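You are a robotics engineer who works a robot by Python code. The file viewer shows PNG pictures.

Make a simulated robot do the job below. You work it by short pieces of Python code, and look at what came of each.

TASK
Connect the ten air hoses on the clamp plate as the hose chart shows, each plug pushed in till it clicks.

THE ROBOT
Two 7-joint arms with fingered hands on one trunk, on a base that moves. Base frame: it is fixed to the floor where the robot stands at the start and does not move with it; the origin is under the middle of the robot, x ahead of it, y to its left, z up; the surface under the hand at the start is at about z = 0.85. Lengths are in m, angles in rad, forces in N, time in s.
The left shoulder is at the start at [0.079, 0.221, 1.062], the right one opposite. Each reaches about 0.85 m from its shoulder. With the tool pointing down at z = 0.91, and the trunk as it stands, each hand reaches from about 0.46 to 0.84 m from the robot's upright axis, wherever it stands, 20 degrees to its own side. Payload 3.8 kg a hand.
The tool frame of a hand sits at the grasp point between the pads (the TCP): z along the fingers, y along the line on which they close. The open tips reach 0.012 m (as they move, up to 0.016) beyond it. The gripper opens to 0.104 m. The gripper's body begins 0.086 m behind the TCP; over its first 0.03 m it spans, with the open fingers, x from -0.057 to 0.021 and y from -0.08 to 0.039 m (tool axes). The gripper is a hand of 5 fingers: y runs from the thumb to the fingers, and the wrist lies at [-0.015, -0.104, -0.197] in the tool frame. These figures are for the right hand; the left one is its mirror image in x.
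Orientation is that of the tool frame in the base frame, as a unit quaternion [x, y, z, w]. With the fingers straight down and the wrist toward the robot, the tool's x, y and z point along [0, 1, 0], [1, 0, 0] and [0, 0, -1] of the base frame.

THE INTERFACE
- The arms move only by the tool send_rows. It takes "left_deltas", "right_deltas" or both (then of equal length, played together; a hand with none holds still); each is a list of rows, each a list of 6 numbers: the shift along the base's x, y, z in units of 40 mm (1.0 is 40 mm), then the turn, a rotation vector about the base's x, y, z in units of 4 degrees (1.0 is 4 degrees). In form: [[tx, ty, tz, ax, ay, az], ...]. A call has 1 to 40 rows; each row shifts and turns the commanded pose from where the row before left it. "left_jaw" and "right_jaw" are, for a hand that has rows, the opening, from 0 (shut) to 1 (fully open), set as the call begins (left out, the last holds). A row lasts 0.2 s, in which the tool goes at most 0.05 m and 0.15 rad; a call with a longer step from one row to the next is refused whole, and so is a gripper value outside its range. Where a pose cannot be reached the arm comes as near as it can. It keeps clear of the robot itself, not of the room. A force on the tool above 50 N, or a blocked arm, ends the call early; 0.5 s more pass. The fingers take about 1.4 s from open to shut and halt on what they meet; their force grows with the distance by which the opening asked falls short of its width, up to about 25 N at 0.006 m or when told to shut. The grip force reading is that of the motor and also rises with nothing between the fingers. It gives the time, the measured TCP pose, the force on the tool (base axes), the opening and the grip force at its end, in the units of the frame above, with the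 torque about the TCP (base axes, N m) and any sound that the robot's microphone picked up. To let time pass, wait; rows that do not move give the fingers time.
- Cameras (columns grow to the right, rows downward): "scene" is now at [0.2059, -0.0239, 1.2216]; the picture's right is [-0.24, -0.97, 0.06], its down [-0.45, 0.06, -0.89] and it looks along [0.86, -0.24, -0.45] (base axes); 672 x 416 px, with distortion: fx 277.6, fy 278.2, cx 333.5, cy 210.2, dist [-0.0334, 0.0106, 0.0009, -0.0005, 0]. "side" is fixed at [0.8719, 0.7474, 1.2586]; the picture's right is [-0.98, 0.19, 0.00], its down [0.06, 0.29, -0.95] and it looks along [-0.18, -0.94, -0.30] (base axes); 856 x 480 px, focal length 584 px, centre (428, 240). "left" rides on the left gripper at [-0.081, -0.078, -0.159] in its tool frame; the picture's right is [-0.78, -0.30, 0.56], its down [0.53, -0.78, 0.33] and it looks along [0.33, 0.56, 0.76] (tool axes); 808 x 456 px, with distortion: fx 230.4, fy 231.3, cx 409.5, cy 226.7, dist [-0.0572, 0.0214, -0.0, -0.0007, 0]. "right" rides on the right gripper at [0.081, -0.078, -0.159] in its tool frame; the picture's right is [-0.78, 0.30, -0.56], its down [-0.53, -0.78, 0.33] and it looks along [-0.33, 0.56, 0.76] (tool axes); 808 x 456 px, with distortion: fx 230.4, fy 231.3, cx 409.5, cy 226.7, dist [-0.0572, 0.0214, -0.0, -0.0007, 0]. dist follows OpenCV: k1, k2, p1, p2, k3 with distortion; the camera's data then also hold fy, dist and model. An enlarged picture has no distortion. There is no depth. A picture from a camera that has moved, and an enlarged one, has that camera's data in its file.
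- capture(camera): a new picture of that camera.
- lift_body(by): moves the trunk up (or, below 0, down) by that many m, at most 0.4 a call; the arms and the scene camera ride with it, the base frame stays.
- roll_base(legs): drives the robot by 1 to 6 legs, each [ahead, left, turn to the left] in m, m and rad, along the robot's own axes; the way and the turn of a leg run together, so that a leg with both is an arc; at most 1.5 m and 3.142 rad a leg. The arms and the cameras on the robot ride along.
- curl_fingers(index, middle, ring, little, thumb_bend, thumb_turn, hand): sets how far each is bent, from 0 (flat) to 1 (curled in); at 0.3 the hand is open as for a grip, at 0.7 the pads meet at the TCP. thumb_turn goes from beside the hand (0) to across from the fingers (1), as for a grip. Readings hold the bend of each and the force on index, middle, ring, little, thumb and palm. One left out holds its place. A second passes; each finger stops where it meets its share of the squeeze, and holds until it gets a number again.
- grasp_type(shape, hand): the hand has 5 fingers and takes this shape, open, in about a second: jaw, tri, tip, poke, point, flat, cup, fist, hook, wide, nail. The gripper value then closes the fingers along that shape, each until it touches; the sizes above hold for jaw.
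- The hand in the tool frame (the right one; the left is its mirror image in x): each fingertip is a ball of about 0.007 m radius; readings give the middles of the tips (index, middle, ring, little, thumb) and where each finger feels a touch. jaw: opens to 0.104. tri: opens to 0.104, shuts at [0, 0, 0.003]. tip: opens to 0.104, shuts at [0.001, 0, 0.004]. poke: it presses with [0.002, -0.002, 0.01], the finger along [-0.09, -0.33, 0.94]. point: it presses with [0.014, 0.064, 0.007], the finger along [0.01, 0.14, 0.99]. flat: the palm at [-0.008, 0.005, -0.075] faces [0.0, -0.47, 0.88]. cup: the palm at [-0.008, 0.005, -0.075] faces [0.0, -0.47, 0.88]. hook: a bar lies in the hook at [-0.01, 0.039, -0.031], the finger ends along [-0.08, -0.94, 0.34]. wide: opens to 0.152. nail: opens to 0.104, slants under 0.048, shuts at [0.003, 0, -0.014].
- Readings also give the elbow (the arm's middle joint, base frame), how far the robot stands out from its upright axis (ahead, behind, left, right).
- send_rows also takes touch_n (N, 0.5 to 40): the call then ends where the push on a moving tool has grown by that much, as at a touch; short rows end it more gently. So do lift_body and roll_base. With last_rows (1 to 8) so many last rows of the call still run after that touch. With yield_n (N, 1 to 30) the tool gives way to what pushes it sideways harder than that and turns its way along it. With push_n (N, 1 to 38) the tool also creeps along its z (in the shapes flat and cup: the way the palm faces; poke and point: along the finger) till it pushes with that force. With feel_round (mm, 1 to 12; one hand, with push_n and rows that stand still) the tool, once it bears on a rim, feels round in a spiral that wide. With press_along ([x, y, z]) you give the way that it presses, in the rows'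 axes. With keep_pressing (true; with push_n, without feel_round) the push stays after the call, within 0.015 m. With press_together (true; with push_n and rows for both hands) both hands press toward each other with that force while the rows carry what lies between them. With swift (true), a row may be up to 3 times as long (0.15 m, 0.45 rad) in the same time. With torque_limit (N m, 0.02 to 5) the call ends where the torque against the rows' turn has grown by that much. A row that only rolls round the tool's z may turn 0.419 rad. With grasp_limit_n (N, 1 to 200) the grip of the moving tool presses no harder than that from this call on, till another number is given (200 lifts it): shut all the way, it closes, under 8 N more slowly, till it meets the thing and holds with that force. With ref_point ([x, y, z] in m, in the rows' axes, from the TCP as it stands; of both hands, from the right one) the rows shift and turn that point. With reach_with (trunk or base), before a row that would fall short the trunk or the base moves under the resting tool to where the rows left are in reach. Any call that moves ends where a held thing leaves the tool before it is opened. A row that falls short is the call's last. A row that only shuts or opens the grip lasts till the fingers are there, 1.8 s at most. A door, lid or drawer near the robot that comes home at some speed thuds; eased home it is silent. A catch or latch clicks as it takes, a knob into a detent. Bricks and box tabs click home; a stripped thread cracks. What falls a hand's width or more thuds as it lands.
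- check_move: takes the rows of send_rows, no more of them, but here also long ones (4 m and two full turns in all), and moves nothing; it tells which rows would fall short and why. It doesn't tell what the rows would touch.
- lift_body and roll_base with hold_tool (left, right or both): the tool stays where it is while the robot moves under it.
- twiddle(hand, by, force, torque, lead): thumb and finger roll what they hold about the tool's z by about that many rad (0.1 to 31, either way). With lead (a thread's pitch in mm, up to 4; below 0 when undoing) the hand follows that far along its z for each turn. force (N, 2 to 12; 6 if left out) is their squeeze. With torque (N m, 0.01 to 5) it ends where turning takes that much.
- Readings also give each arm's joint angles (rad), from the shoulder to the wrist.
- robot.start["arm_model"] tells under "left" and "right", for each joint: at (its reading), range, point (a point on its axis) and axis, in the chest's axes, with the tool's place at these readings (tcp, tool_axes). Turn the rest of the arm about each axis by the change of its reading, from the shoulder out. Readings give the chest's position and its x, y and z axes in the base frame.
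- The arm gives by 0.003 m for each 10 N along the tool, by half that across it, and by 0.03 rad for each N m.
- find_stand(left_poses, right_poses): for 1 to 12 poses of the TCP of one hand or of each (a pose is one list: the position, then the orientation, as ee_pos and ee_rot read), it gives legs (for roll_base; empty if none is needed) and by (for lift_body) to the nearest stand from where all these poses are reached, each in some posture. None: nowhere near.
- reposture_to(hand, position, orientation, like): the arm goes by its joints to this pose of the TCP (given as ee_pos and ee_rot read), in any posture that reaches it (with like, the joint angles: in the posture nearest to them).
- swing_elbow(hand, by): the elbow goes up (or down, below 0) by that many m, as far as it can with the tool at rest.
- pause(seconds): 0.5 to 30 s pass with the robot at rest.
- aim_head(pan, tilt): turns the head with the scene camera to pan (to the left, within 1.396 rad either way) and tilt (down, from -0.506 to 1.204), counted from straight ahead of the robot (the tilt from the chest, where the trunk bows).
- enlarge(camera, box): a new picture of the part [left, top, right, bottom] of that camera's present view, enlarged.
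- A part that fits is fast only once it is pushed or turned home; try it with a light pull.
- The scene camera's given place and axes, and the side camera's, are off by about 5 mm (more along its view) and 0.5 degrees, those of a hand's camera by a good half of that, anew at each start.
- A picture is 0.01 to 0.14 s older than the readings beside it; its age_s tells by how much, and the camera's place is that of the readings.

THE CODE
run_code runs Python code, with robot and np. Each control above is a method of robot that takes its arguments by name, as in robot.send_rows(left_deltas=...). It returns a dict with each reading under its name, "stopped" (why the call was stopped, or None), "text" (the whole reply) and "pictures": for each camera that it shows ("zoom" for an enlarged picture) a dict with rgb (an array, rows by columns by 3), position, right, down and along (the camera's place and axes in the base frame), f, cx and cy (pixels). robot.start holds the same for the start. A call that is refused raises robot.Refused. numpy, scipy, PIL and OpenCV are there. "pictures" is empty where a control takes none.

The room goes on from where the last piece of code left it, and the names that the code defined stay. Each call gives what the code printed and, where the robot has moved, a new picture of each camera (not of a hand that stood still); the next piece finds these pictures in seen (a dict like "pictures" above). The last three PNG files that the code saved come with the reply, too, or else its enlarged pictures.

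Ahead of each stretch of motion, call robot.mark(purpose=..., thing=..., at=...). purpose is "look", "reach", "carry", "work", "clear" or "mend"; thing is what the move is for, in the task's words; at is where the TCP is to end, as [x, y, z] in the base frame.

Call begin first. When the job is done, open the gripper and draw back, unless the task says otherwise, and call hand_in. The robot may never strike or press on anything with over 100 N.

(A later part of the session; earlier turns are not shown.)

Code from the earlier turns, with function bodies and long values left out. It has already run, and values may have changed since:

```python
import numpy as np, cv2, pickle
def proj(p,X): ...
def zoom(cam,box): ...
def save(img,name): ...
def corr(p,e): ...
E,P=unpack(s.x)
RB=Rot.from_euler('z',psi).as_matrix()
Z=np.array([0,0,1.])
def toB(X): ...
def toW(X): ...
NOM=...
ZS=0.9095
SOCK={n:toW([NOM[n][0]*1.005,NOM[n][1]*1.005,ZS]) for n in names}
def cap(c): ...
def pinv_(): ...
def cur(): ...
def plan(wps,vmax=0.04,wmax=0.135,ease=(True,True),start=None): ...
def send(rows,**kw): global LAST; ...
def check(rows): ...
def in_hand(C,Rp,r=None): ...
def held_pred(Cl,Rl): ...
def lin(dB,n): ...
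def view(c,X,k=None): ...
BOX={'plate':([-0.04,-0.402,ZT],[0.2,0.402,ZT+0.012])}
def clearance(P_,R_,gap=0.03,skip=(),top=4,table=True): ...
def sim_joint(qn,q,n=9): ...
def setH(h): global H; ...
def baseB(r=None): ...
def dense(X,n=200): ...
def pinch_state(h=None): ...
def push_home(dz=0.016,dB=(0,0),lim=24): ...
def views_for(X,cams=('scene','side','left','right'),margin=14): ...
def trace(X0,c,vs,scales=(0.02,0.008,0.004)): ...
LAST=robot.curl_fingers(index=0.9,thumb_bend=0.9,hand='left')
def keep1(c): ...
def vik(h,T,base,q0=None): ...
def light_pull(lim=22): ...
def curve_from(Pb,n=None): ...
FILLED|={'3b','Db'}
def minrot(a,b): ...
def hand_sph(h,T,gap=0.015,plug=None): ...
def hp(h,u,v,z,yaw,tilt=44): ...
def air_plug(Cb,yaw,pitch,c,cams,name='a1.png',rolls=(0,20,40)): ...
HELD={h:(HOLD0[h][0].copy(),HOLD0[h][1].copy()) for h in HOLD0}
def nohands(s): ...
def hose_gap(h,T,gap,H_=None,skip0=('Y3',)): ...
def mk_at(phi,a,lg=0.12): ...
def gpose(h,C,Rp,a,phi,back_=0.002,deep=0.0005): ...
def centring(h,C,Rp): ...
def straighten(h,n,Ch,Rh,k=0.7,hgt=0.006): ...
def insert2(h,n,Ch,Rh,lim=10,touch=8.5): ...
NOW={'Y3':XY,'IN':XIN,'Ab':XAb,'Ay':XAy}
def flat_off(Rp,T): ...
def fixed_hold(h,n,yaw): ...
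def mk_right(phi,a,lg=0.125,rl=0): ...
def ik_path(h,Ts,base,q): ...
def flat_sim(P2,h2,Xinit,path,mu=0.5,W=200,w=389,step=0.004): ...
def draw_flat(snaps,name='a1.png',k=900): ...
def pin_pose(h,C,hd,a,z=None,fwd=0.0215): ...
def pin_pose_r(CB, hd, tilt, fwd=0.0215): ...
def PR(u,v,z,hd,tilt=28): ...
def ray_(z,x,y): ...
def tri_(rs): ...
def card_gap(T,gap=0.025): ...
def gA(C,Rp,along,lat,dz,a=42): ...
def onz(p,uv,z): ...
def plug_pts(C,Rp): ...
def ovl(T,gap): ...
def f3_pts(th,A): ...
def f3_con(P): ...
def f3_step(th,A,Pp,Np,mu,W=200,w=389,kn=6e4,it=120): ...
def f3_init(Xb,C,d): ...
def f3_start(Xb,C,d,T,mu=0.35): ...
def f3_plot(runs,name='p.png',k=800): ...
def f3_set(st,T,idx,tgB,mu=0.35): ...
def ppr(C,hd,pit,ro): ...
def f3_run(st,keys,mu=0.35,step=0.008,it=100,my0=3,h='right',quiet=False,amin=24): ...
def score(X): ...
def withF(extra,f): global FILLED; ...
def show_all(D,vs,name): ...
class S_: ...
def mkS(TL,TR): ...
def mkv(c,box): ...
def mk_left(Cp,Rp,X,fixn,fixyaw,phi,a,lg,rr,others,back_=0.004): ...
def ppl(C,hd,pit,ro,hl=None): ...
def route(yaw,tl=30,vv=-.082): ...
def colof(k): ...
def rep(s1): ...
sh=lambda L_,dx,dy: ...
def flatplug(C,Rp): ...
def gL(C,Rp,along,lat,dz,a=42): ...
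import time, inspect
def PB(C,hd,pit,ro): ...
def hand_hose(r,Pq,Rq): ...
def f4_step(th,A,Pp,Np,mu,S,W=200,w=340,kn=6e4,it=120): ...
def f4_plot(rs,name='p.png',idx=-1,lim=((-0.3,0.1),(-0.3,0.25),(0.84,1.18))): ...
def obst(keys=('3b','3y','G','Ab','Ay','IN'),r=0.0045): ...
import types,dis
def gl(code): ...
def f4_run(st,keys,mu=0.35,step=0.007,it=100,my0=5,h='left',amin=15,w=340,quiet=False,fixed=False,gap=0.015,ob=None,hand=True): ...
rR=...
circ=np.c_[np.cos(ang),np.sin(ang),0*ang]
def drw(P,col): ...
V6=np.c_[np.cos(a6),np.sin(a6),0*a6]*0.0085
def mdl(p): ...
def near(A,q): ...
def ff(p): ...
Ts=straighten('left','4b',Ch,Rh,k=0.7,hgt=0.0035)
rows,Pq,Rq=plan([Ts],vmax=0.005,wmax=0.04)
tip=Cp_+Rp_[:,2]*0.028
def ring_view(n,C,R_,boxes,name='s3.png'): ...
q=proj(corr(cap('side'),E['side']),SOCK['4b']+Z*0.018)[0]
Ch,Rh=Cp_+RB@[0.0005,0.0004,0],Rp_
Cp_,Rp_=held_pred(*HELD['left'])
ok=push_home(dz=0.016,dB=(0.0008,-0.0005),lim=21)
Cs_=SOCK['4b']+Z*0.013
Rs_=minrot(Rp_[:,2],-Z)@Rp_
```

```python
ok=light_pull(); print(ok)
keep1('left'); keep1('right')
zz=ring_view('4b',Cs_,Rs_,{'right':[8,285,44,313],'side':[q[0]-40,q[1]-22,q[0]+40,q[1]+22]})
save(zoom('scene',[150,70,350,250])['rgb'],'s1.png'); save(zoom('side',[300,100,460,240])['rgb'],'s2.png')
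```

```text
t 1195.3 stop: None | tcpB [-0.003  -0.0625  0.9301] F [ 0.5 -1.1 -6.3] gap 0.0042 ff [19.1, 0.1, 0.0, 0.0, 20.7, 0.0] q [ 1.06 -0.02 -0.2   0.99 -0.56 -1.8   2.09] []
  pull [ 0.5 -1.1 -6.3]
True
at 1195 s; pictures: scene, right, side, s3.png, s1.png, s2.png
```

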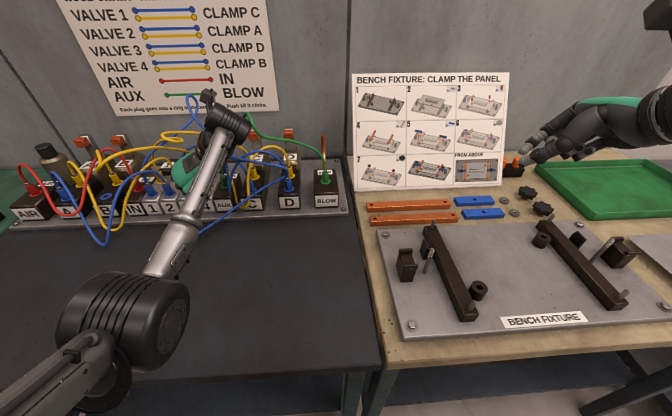

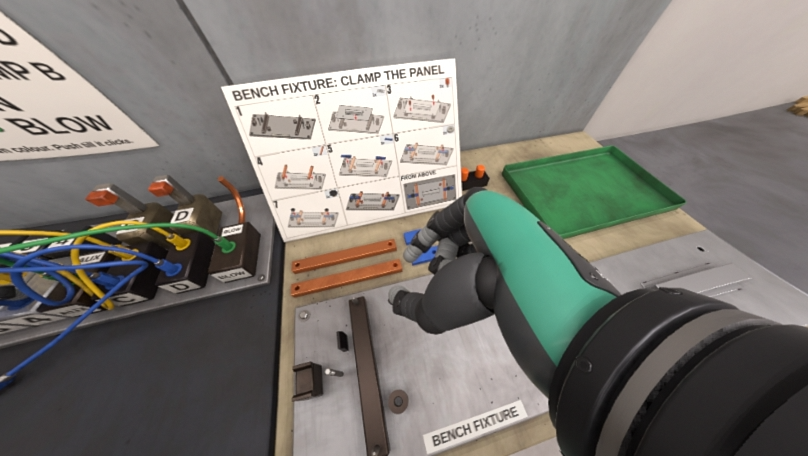

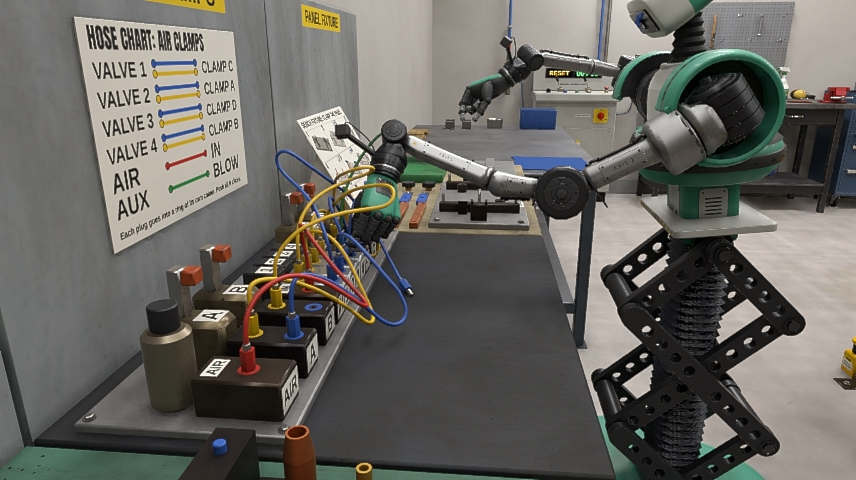

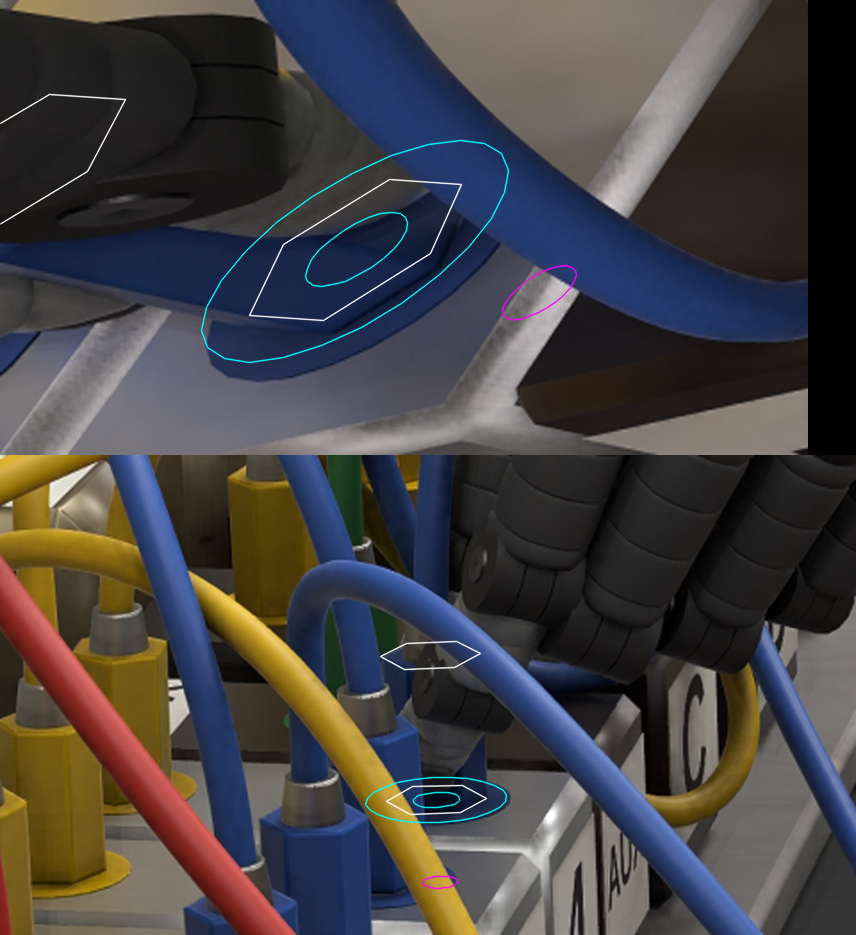

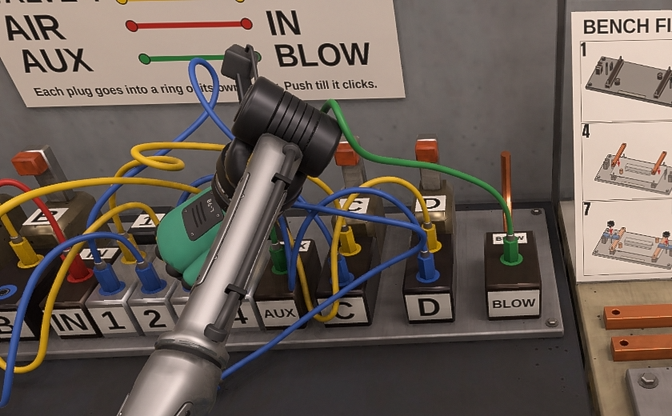

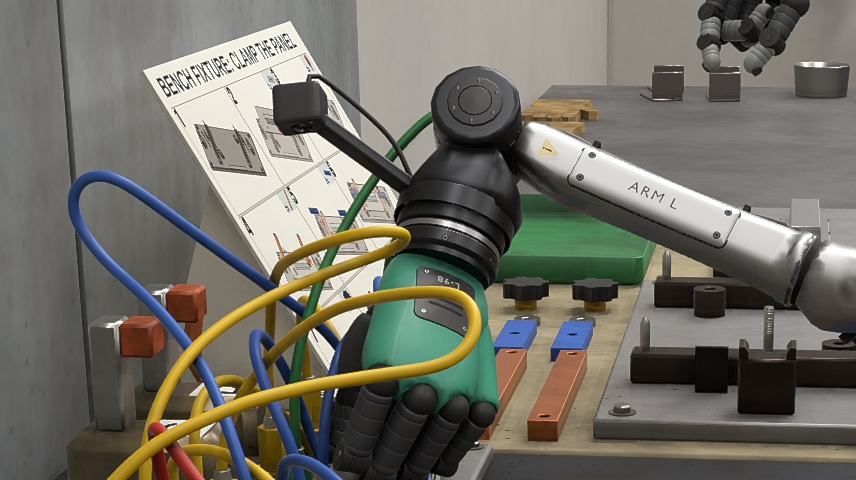

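```python
FILLED.add('4b')
P_,R_=cur()
w1=(P_-R_[:,2]*0.028+RB@[-0.003,0,0],R_); w2=hp('left',-0.055,-0.058,ZS+0.058,-106,32); w3=hp('left',-0.105,-0.03,ZS+0.062,-92,22)
robot.mark(purpose='clear',thing='blue plug in valve 4',at=[float(x) for x in w3[0]])
r=send(lin([0,0,-0.002],1)+[[0]*6]*2,jaw=0.2); pinch_state()
rows,Pq,Rq=plan([w1,w2,w3],vmax=0.012,wmax=0.06)
for i in range(0,len(Pq),2): print(toB(Pq[i]).round(3),clearance(Pq[i],Rq[i],0.022,top=2))
c=check(rows)
if LAST['left_finger forces'][0]<1.5 and LAST['left_finger forces'][4]<1.5 and 'every row' in c['text']:
    r=send(rows,touch_n=7)
```

```text
t 1196.4 stop: None | tcpB [-0.0025 -0.0623  0.9311] F [-0.2  0.1 -1. ] gap 0.0226 ff [0.0, 0.1, 0.0, 0.1, 0.0, 0.1] q [ 1.05 -0.02 -0.2   0.99 -0.56 -1.8   2.09] []
   left pinch: tips dx 0.0011 dy 0.0377 dz 0.0016 force 0.0 0.0
[-0.004 -0.063  0.936] [(0.0016, 'plug4b', 'idxT'), (0.005, 'plug3b', 'idx1')]
[-0.017 -0.065  0.953] [(0.0056, 'plug4b', 'thT'), (0.015, 'plug3b', 'idxT')]
[-0.035 -0.063  0.965] [(0.021, 'plug4b', 'thT'), (0.0307, 'plug3b', 'idxT')]
[-0.056 -0.059  0.971] [(0.0407, 'plug4b', 'thT'), (0.0499, 'plug3b', 'idxT')]
[-0.073 -0.052  0.974] [(0.0579, 'plug4b', 'thT'), (0.0641, 'plug3b', 'idxT')]
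[-0.09  -0.042  0.975] [(0.0753, 'plug4b', 'thT'), (0.0788, 'plug3b', 'idxT')]
[-0.104 -0.032  0.976] [(0.0901, 'plug4b', 'thT'), (0.091, 'valves', 'thT')]
14 rows: every row is in reach
left fingertips at the last pose, as now bent (base frame): [[0.735, -0.2, 0.972], [0.703, -0.215, 1.017], [0.684, -0.212, 1.019], [0.672, -0.211, 1.02], [0.725, -0.237, 0.973]]
t 1202.2 stop: None | tcpB [-0.1071 -0.0292  0.9759] F [-0.5  0.5 -0.3] gap 0.0216 ff [0.1, 0.1, 0.1, 0.0, 0.1, 0.0] q [ 0.73  0.14 -0.18  1.73 -0.53 -2.01  1.54] []
at 1202 s; pictures: scene, left, side
```

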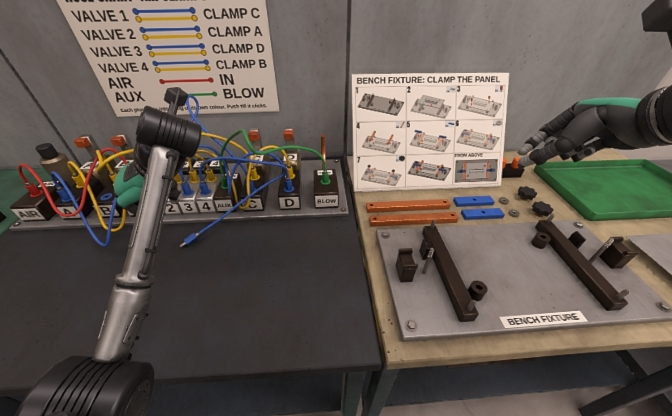

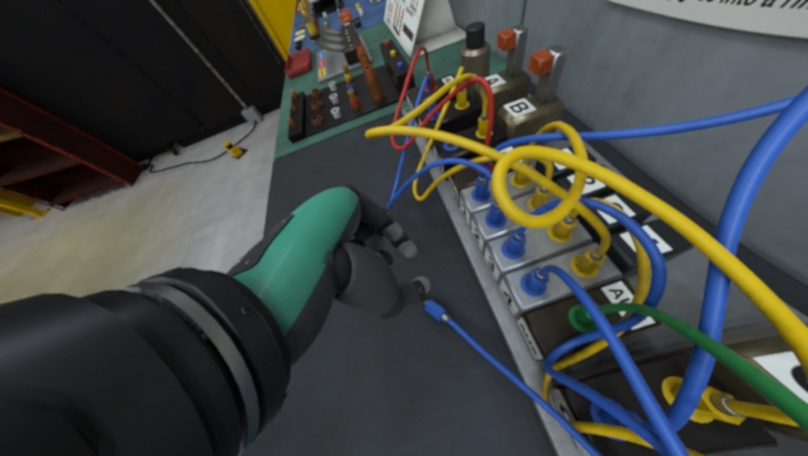

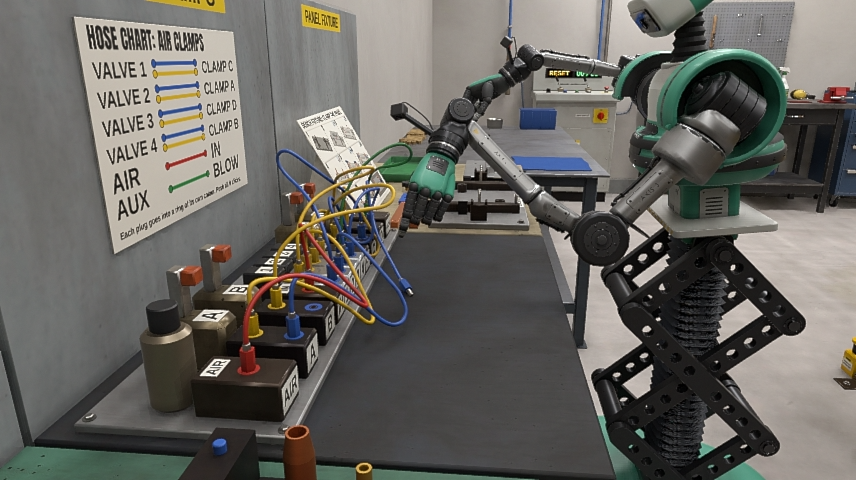

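```python
keep1('left'); keep1('right')
Cf,Rf=air_plug([-0.125,-0.03,0.857],120,-6,'b',('scene','side','left'),name='a1.png')
Xg=rR['P'][:45].copy()
Xg+=np.outer(np.linspace(0,1,45),(Cf-Rf[:,2]*0.013)-Xg[-1])+np.outer(np.linspace(1,0,45),(SOCK['4b']+Z*0.026)-Xg[0])
vs=views_for(np.vstack([Xg,NOW['3b']]))
X4b=trace(Xg,'b',vs,scales=(0.012,0.006,0.004))
show_all({'4b':X4b},vs,'p.png'); print(toB(X4b)[::4].round(3))
```

```text
Traceback (most recent call last):
  File "code457", line 5, in air_plug
    C_,Rp,info=fit_plug(views,C,plug_frame(psi+np.radians(yaw),np.radians(pitch),np.radians(ro)),c,pr,pin=True,rngs=(3,2.5,1.8,1.5,1.2))
               ~~~~~~~~^^^^^^^^^^^^^^^^^^^^^^^^^^^^^^^^^^^^^^^^^^^^^^^^^^^^^^^^^^^^^^^^^^^^^^^^^^^^^^^^^^^^^^^^^^^^^^^^^^^^^^^^^^^^^^^^^
  File "code15", line 78, in fit_plug
    ob.append(edge_obs(z,C,Rp,c,rng,occ,pin and rng<2)); z['cx']=z['cx0']; z['cy']=z['cy0']
              ~~~~~~~~^^^^^^^^^^^^^^^^^^^^^^^^^^^^^^^^
  File "code25", line 6, in edge_obs
    hp=hull2(z,C+pinv_()@Rp.T); hf=hull2(z,C+ferv()@Rp.T); hb=uv[hv]
                 ~~~~~^^
  File "code15", line 24, in pinv_
    def pinv_(): return np.r_[circ(RP,LB/2),circ(RP,LB/2+LP-0.001),circ(RP-0.001,LB/2+LP)]
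                              ~~~~^^^^^^^^^
TypeError: 'numpy.ndarray' object is not callable
at 1202 s; pictures: 7148_zoom.png, 7150_zoom.png, 7152_zoom.png
```

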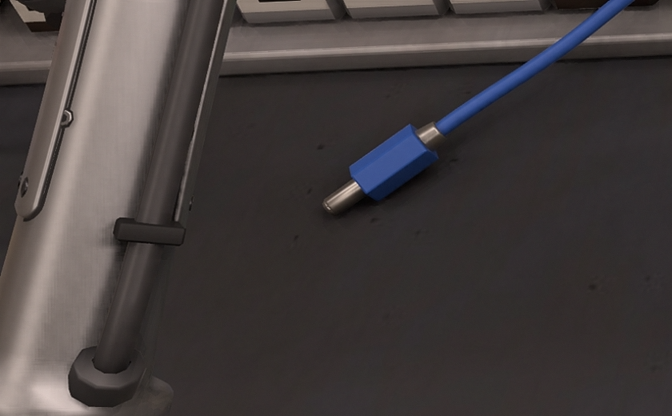

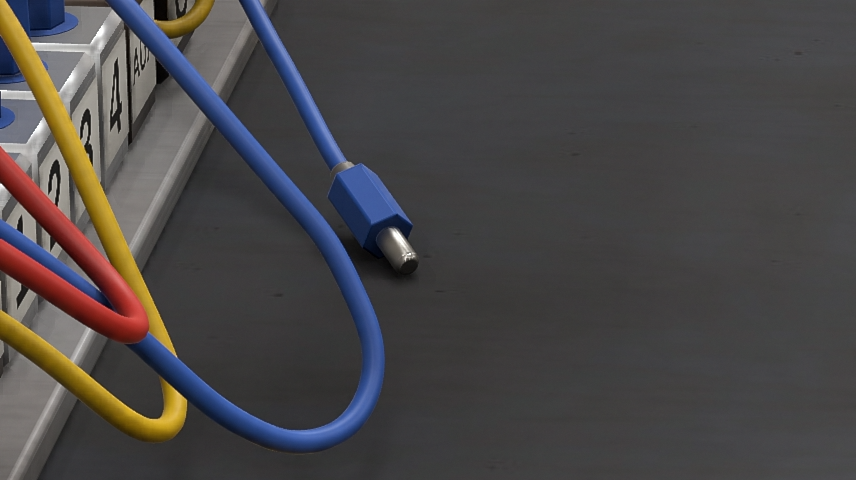

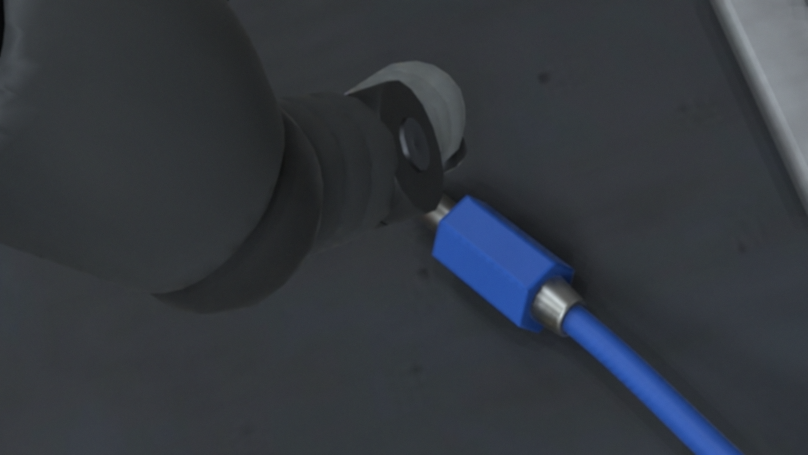

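```python
import linecache
L15=linecache.getlines('code15') or inspect.findsource(pinv_)[0]
dl=[l for l in L15 if 'circ' in l]; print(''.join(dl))
mine=['near','ang','drw','ff','mdl','V6','a6','tip','z','z2','zz','q','im','Ts','Xv','gm','feats','w1','w2','w3','Xg','Cf','Rf','zs_','px_','Cs_','Rs_','Cp_','Rp_','C00','R00','ok','o','Cx','Rx','hv','my0','rD','rR','keysD','c_','C_','circ']
for nm_,f_ in list(globals().items()):
    if isinstance(f_,types.FunctionType) and f_.__globals__ is globals():
        hit=gl(f_.__code__)&set(mine)
        if hit: print(nm_,hit)
```

```text
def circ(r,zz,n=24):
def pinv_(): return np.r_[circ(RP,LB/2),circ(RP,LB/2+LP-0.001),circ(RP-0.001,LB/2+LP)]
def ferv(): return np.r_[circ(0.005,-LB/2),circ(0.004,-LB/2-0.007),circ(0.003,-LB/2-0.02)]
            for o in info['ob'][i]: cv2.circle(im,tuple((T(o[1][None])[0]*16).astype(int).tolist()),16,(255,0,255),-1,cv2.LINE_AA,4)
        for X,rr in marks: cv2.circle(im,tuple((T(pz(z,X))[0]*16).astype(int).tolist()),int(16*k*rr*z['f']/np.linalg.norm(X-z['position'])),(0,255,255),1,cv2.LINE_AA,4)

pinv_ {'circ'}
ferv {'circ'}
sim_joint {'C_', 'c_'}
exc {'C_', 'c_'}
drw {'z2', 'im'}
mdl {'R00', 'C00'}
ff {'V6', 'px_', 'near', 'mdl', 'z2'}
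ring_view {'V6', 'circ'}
at 1202 s; pictures: none, as the robot has not moved
```

```python
CIRC_=circ.copy()
i=[k for k,l in enumerate(L15) if l.startswith('def circ')][0]; print(''.join(L15[i:i+2])); exec(''.join(L15[i:i+2]))
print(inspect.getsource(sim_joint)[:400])
def ring_view(n,C,R_,boxes,name='s3.png'):
    tiles=[]; tp=C+R_[:,2]*0.028; out={}
    for k,box in boxes.items():
        z2=mkv(k,box); im=np.ascontiguousarray(z2['rgb'].copy()); out[k]=z2
        d_=lambda P,col: cv2.polylines(im,[proj(z2,P).astype(np.int32)],True,col,1,cv2.LINE_AA)
        d_(SOCK[n]+CIRC_*0.012,(0,255,255)); d_(SOCK[n]+CIRC_*0.004,(0,255,255)); d_(tp+CIRC_@R_.T*0.003,(255,0,255))
        d_(tp-R_[:,2]*0.015+V6@R_.T,(255,255,255)); d_(tp-R_[:,2]*0.041+V6@R_.T,(255,255,255)); tiles.append(im)
    W_=max(t.shape[1] for t in tiles); save(np.vstack([np.pad(t,((0,0),(0,W_-t.shape[1]),(0,0))) for t in tiles]),name); return out
zs=view('scene',toW([-0.125,-0.03,0.857])); p1=onz(zs,np.array([[394,163.],[330,207]]),0.857); print(toB(p1))
b_=toB(p1[0]); Cf,Rf=air_plug([b_[0],b_[1],0.858],120,-8,'b',('scene','side','left'),name='a1.png')
Xg=rR['P'][:45].copy()
Xg+=np.outer(np.linspace(0,1,45),(Cf-Rf[:,2]*0.013)-Xg[-1])+np.outer(np.linspace(1,0,45),(SOCK['4b']+Z*0.026)-Xg[0])
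vs=views_for(np.vstack([Xg,NOW['3b']]))
X4b=trace(Xg,'b',vs,scales=(0.012,0.006,0.004))
show_all({'4b':X4b},vs,'p.png'); print(toB(X4b)[::4].round(3))
```

```text
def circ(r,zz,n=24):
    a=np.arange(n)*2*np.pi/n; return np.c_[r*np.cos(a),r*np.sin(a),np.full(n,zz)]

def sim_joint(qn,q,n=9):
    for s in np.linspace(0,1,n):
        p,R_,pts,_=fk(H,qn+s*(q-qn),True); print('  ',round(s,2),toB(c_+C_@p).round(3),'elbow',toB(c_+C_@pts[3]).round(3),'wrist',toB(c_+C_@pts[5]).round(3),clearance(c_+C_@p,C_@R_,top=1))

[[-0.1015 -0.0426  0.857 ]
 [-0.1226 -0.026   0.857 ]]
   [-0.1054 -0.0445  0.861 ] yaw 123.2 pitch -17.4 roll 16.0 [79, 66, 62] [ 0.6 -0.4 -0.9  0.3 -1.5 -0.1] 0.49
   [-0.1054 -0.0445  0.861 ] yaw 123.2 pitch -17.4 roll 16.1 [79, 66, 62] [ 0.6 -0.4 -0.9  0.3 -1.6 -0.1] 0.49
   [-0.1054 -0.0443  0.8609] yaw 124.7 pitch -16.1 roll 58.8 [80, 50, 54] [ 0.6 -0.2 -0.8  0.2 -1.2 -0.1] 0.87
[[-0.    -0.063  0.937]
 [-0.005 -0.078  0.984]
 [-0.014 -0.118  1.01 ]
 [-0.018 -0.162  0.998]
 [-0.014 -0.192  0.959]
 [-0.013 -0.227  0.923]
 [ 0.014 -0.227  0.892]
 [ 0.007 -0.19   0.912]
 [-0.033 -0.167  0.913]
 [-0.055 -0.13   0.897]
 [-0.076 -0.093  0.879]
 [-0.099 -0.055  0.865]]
at 1202 s; pictures: a1.png, p.png
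```

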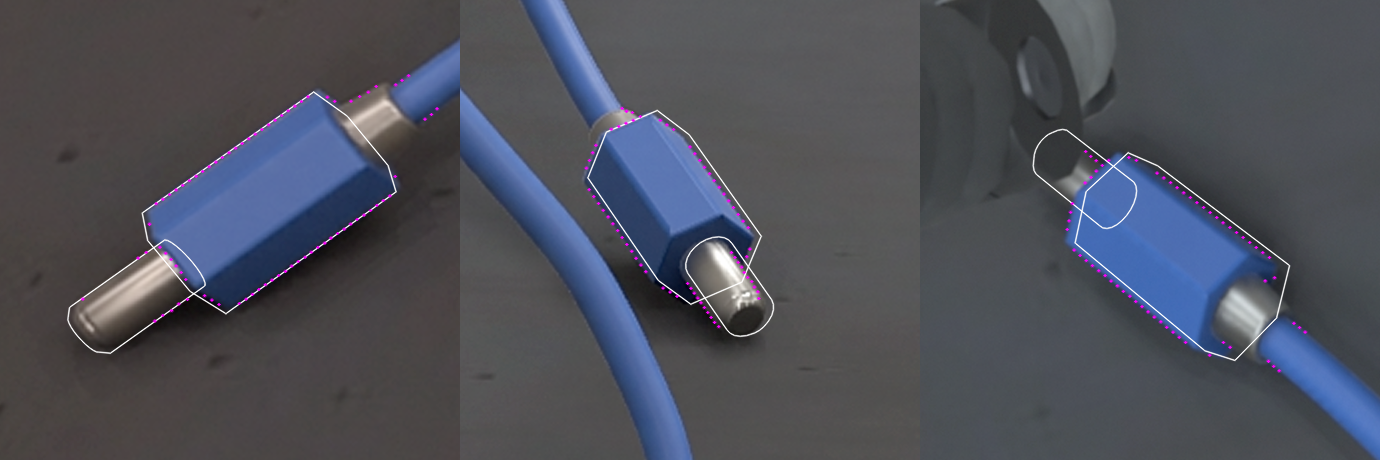

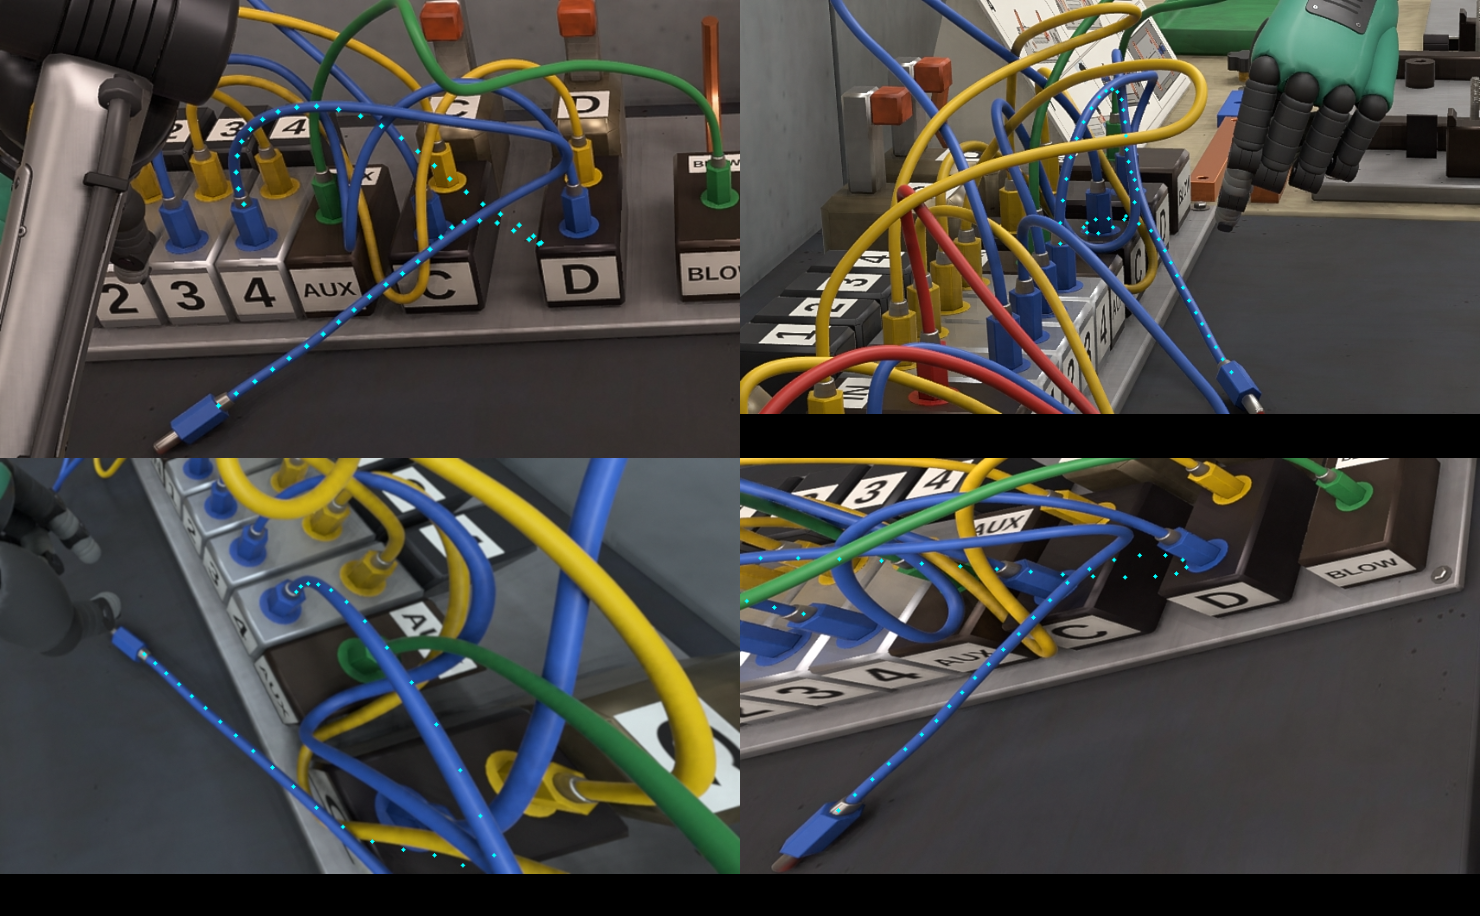

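```python
Xg=curve_from([(0,-.063,.937),(-.005,-.078,.984),(-.014,-.118,1.008),(-.02,-.17,1.007),(-.022,-.22,.995),(-.018,-.255,.978),(-.016,-.245,.955),(-.025,-.2,.932),(-.04,-.16,.912),(-.055,-.13,.897),(-.076,-.093,.879),toB(Cf-Rf[:,2]*0.013)],45)
X4b=trace(Xg,'b',vs,scales=(0.006,0.004))
show_all({'4b':X4b},vs,'p.png'); print(toB(X4b)[::4].round(3))
vs2=views_for(np.vstack([NOW[k] for k in ('Ab','Ay','IN','Y3')]),cams=('scene','side','left'))
show_all({k:NOW[k] for k in ('Ab','Ay','IN','Y3','1y')},vs2,'p2.png')
```

```text
length 0.499
[[-0.    -0.063  0.937]
 [-0.004 -0.076  0.982]
 [-0.012 -0.112  1.009]
 [-0.023 -0.155  1.013]
 [-0.027 -0.201  1.005]
 [-0.021 -0.248  0.993]
 [-0.009 -0.248  0.955]
 [-0.018 -0.206  0.934]
 [-0.035 -0.167  0.914]
 [-0.056 -0.13   0.896]
 [-0.077 -0.093  0.879]
 [-0.099 -0.055  0.865]]
at 1202 s; pictures: p.png, p2.png
```

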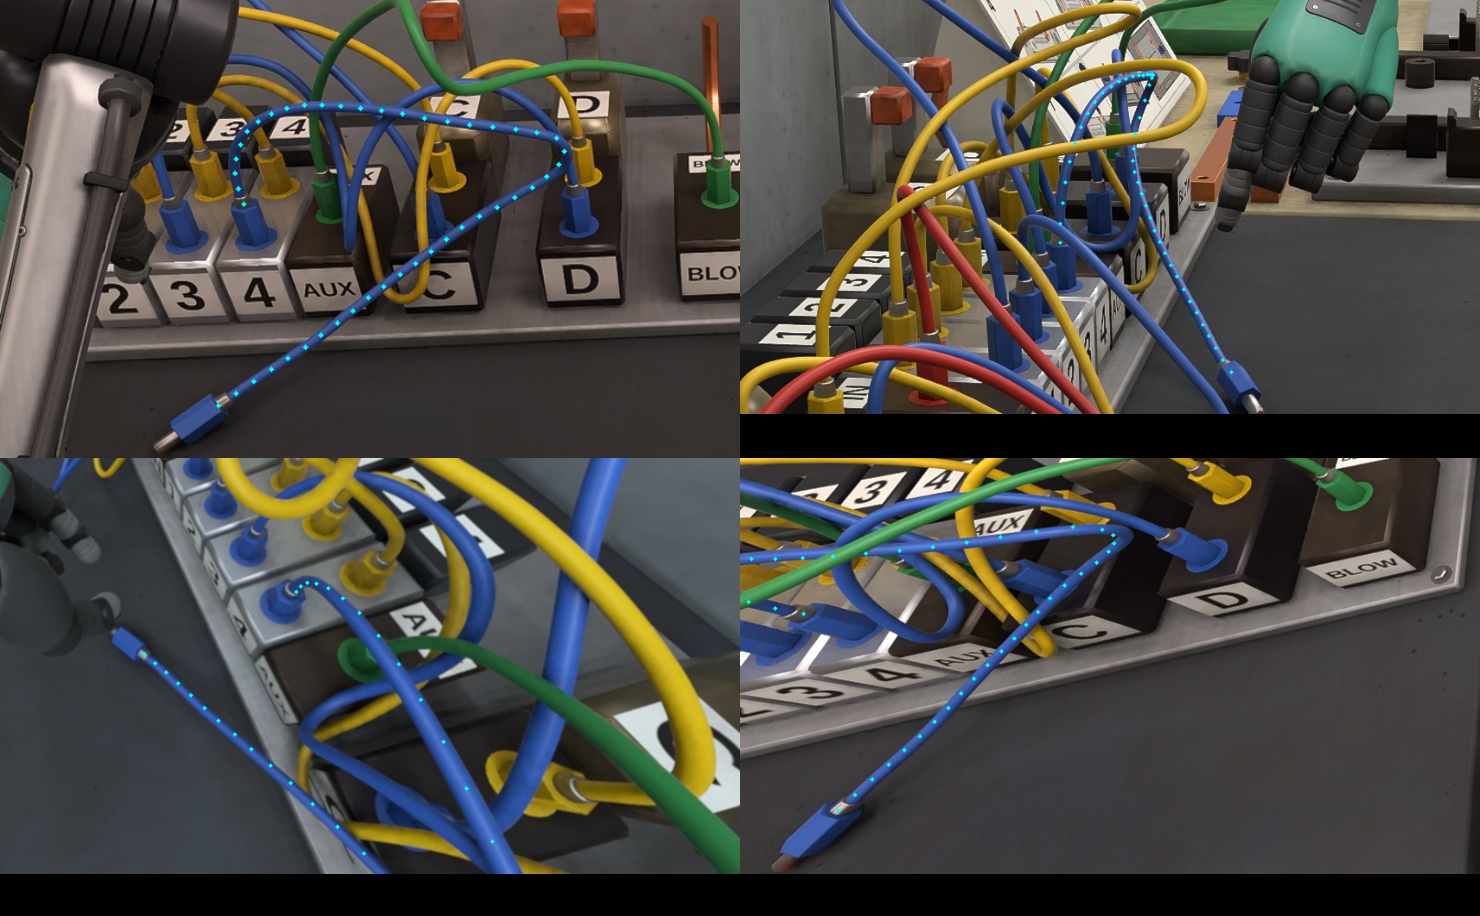

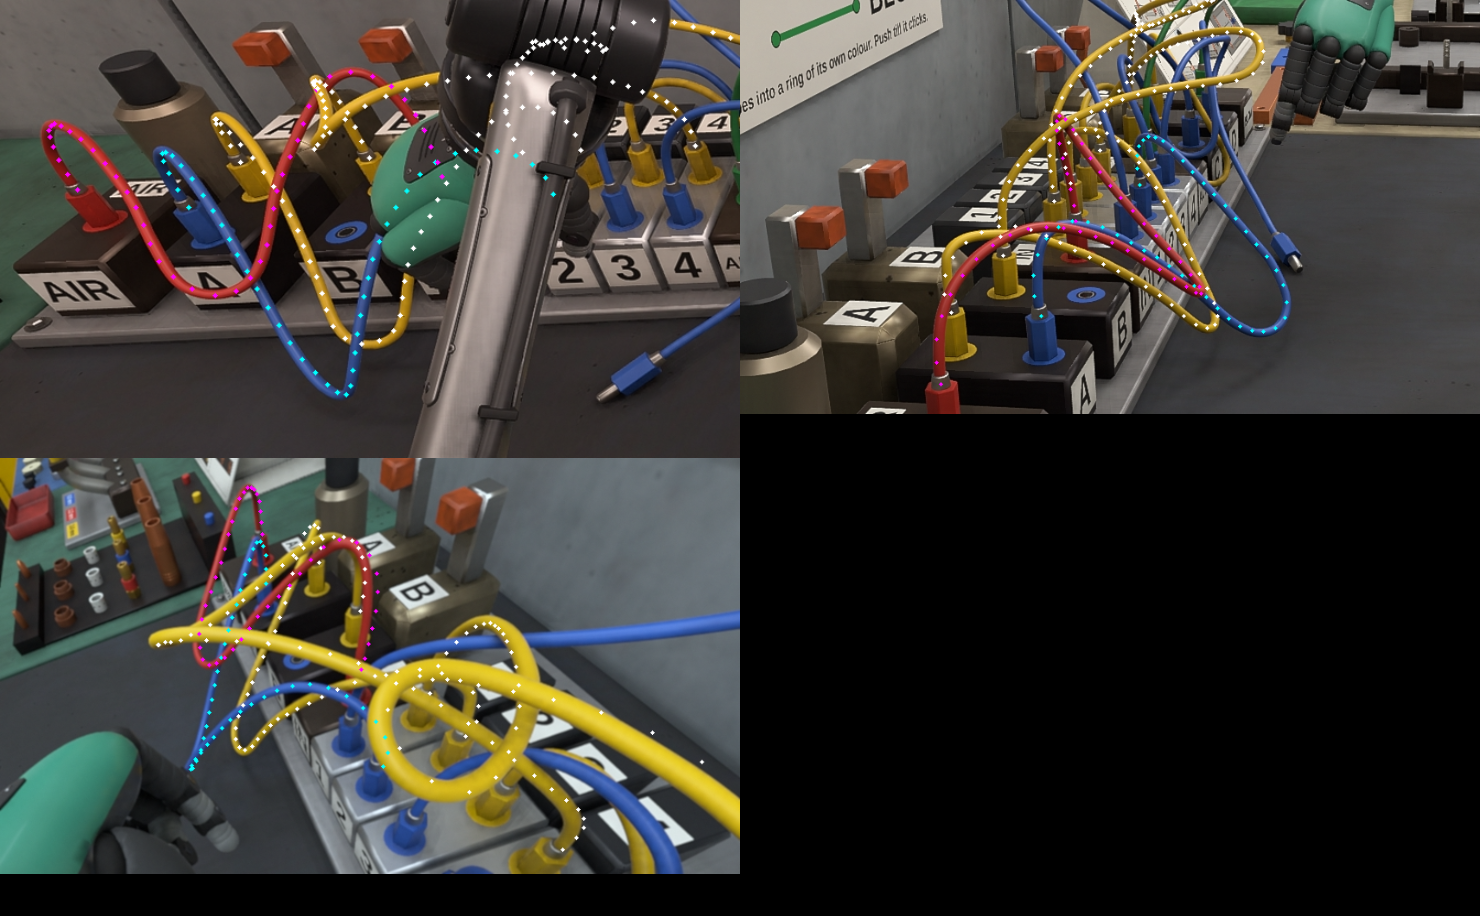

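```python
for k in ('Ab','Ay','IN','Y3'):
    print(k); print(toB(NOW[k])[::3].round(3).tolist())
def mapB(D,hands=(),name='p.png',lim=((-0.2,0.12),(-0.12,0.38),(0.85,1.13)),k=1400):
    COL={'b':(30,60,220),'y':(220,180,0),'r':(220,20,20),'w':(220,0,220),'g':(0,150,0)}; ims=[]
    for (ax,ay,az,sg) in ((1,0,2,1),(1,2,0,-1),(0,2,1,1)):
        W_=int((lim[ax][1]-lim[ax][0])*k); H_=int((lim[ay][1]-lim[ay][0])*k); im=np.full((H_,W_,3),255,np.uint8); px=lambda b:(int((lim[ax][1]-b[ax])*k),int((lim[ay][1]-b[ay])*k))
        for nm,(lo,hi) in BOX.items():
            if nm!='wall': cv2.rectangle(im,px(lo),px(hi),(200,200,200),1)
        for n in NOM: cv2.circle(im,px([NOM[n][0],NOM[n][1],ZS]),6,(0,0,0),-1 if n in FILLED else 2)
        items=[]
        for T in hands:
            for q in hand_sph('left',T,0.015): b=toB(q[:3]); items.append((sg*b[az],b,q[3],(150,215,215),1))
        for kk,X in D.items():
            for b in toB(dense(X,260)): items.append((sg*b[az],b,0.003,COL[colof(kk)],0))
        for _,b,r,c,e in sorted(items,key=lambda x:x[0]):
            if e: cv2.circle(im,px(b),max(2,int(r*k)),(90,160,160),1,cv2.LINE_AA)
            else: cv2.circle(im,px(b),max(2,int(r*k)),c,-1,cv2.LINE_AA)
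        ims.append(im)
    left=np.vstack(ims[:2]); right=np.pad(ims[2],((left.shape[0]-ims[2].shape[0],0),(0,0),(0,0)),constant_values=255); save(np.hstack([left,right]),name)
mapB(dict(NOW,new=X4b),[hp('left',0,0.172,ZS+0.015,-80,30)])
for yaw in (-30,-50,-65,-80,-95,-110):
    for tilt in (24,34,44):
        T=hp('left',0,.172,ZS+0.015,yaw,tilt)
        print(yaw,tilt,clearance(T[0],T[1],0.022,top=2),{k:v for k,v in hose_gap('left',T,0.015).items() if v[0]<8})
```

```text
Ab
[[-0.0, 0.262, 0.937], [0.001, 0.256, 0.974], [-0.014, 0.232, 0.987], [-0.034, 0.21, 0.97], [-0.055, 0.194, 0.949], [-0.075, 0.18, 0.924], [-0.095, 0.165, 0.894], [-0.115, 0.142, 0.875], [-0.127, 0.115, 0.886], [-0.112, 0.103, 0.915], [-0.089, 0.096, 0.941], [-0.064, 0.086, 0.963], [-0.039, 0.069, 0.982], [-0.015, 0.045, 0.984], [0.0, 0.024, 0.961]]
Ay
[[0.055, 0.262, 0.937], [0.053, 0.257, 0.971], [0.032, 0.234, 0.982], [0.012, 0.21, 0.967], [-0.009, 0.19, 0.946], [-0.033, 0.175, 0.925], [-0.056, 0.163, 0.902], [-0.076, 0.149, 0.879], [-0.075, 0.116, 0.883], [-0.057, 0.104, 0.911], [-0.04, 0.089, 0.938], [-0.02, 0.071, 0.963], [0.006, 0.053, 0.983], [0.036, 0.036, 0.985], [0.057, 0.023, 0.961]]
IN
[[0.025, 0.352, 0.938], [0.025, 0.343, 0.973], [0.013, 0.319, 0.996], [-0.006, 0.288, 1.003], [-0.027, 0.26, 0.991], [-0.049, 0.239, 0.972], [-0.073, 0.225, 0.948], [-0.083, 0.198, 0.927], [-0.066, 0.175, 0.939], [-0.041, 0.168, 0.962], [-0.017, 0.159, 0.985], [0.005, 0.146, 1.009], [0.026, 0.125, 1.021], [0.033, 0.107, 0.996], [0.028, 0.104, 0.961]]
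Y3
[[0.055, 0.172, 0.937], [0.054, 0.167, 0.975], [0.037, 0.156, 1.006], [0.01, 0.139, 1.023], [-0.016, 0.117, 1.032], [-0.045, 0.095, 1.035], [-0.076, 0.079, 1.035], [-0.104, 0.06, 1.046], [-0.093, 0.034, 1.062], [-0.061, 0.02, 1.056], [-0.03, 0.004, 1.045], [-0.008, -0.021, 1.033], [0.012, -0.044, 1.015], [0.035, -0.057, 0.991], [0.054, -0.062, 0.961]]
-30 24 [(0.007, 'B', 'idxT'), (0.013, 'plugAb', 'lit2')] {'IN': (-9, 'Lth'), 'Ab': (-7, 'Lring'), 'Ay': (-11, 'Lmid')}
-30 34 [(0.0071, 'B', 'idxT'), (0.0072, 'plugAb', 'lit2')] {'IN': (-17, 'LpalmL'), 'Ab': (-8, 'Lring'), 'Ay': (-7, 'Lidx')}
-30 44 [(0.0048, 'plugAb', 'ring2'), (0.0071, 'B', 'idxT')] {'IN': (-8, 'LpalmL'), 'Ab': (-12, 'Lmid'), 'Ay': (-10, 'Lidx')}
-50 24 [(0.007, 'B', 'idxT'), (0.0275, 'valves', 'thT')] {'IN': (-12, 'Lth'), 'Ab': (-7, 'Lring'), 'Ay': (-7, 'Lidx')}
-50 34 [(0.0071, 'B', 'idxT'), (0.0242, 'plugAb', 'ring2')] {'IN': (-14, 'Lth'), 'Ab': (-11, 'Lmid'), 'Ay': (-10, 'Lidx')}
-50 44 [(0.0071, 'B', 'idxT'), (0.0167, 'A', 'lit2')] {'IN': (-12, 'Lth'), 'Ab': (-10, 'Lidx'), 'Ay': (-5, 'Lidx')}
-65 24 [(0.007, 'B', 'idxT'), (0.025, 'valves', 'thT')] {'IN': (-5, 'Lth'), 'Ab': (-8, 'Lmid'), 'Ay': (-11, 'Lidx')}
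-65 34 [(0.0071, 'B', 'idxT'), (0.025, 'valves', 'thT')] {'IN': (-6, 'Lth'), 'Ab': (-8, 'Lmid'), 'Ay': (-7, 'Lidx')}
-65 44 [(0.0071, 'B', 'idxT'), (0.0249, 'valves', 'thT')] {'IN': (-10, 'Llit'), 'Ab': (-13, 'Lidx'), 'Ay': (-4, 'Lidx')}
-80 24 [(0.007, 'B', 'idxT'), (0.0236, 'valves', 'thT')] {'Y3': (7, 'Lwrist'), 'IN': (-3, 'Lring'), 'Ab': (-11, 'Lring'), 'Ay': (-9, 'Lidx')}
-80 34 [(0.0071, 'B', 'idxT'), (0.0235, 'valves', 'thT')] {'IN': (-4, 'Lring'), 'Ab': (-10, 'Lmid'), 'Ay': (-6, 'Lidx')}
-80 44 [(0.0071, 'B', 'idxT'), (0.0235, 'valves', 'thT')] {'IN': (-5, 'Llit'), 'Ab': (-10, 'Lidx'), 'Ay': (-4, 'Lidx')}
-95 24 [(0.007, 'B', 'idxT'), (0.0233, 'valves', 'thT')] {'Y3': (-14, 'Lwrist'), 'IN': (-7, 'Lring'), 'Ab': (-7, 'Lmid'), 'Ay': (-7, 'Lidx')}
-95 34 [(0.0071, 'B', 'idxT'), (0.0232, 'valves', 'thT')] {'Y3': (-19, 'Lwrist'), 'IN': (-9, 'Llit'), 'Ab': (-10, 'Lmid'), 'Ay': (-6, 'Lidx')}
-95 44 [(0.0071, 'B', 'idxT'), (0.023, 'valves', 'th0')] {'Y3': (-16, 'Lwrist'), 'IN': (-8, 'Llit'), 'Ab': (-11, 'Lring'), 'Ay': (-5, 'Lidx')}
-110 24 [(0.007, 'B', 'idxT'), (0.0235, 'plugIN', 'th1')] {'Y3': (-24, 'Lwrist'), 'IN': (-5, 'Lring'), 'Ab': (-2, 'Lmid'), 'Ay': (-8, 'Lidx')}
-110 34 [(0.0071, 'B', 'idxT'), (0.0238, 'valves', 'th0')] {'Y3': (-38, 'Lwrist'), 'IN': (-4, 'Lring'), 'Ab': (-3, 'Lmid'), 'Ay': (-8, 'Lidx')}
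-110 44 [(0.0071, 'B', 'idxT'), (0.023, 'valves', 'th0')] {'Y3': (-33, 'Lwrist'), 'IN': (-8, 'Lring'), 'Ab': (-5, 'Lmid'), 'Ay': (-7, 'Lidx')}
at 1202 s; pictures: p.png
```

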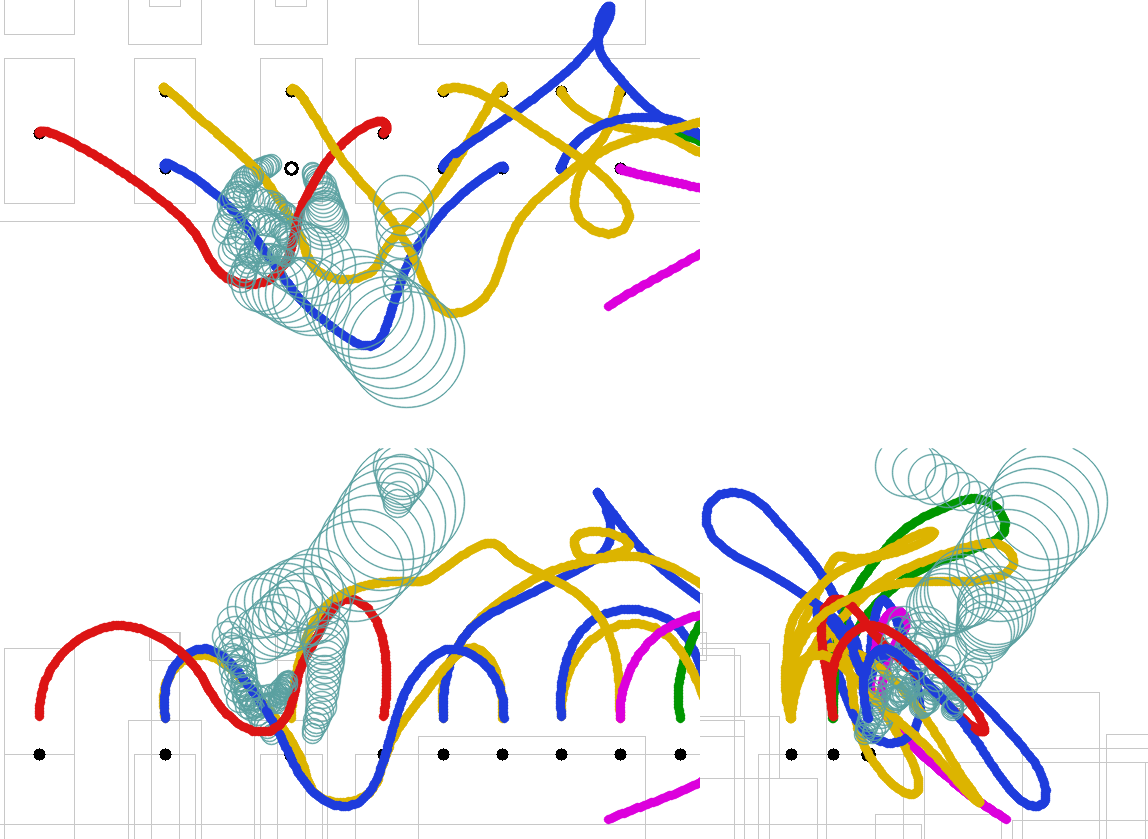

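```python
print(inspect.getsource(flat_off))
setH('left')
for phi in (-16,-8,0,7,14,22):
    for a_ in (34,42):
        T=gpose('left',Cf,Rf,a_,phi)
        q_,err,mg,el=vik('left',T,tuple(baseB()))
        print(phi,a_,'flat',np.round(flat_off(T[1],Rf) if flat_off.__code__.co_argcount==2 else 0,1),q_.round(2),round(err,4),el.round(2),clearance(T[0],T[1],0.022,top=2),{k:v for k,v in hose_gap('left',T,0.022,dict(NOW,new=X4b[:40])).items() if v[0]<12})
```

```text
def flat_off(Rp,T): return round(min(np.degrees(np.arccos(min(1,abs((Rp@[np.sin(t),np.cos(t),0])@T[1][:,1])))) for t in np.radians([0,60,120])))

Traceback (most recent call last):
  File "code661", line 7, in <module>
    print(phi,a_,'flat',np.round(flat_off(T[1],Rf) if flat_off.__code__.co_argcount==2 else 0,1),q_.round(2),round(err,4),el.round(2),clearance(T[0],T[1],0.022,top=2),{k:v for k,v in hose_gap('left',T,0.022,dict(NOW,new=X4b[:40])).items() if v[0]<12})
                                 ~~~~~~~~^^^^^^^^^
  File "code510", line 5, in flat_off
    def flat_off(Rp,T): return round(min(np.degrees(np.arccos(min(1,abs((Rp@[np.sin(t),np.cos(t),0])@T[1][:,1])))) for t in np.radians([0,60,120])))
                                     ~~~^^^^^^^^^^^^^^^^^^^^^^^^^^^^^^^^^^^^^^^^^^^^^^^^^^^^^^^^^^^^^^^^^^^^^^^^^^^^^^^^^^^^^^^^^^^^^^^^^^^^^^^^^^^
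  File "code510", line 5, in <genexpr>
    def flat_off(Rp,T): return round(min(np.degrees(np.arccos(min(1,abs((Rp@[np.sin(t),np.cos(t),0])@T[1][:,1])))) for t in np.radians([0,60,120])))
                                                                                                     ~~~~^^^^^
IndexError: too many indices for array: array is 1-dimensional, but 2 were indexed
at 1202 s; pictures: none, as the robot has not moved
```

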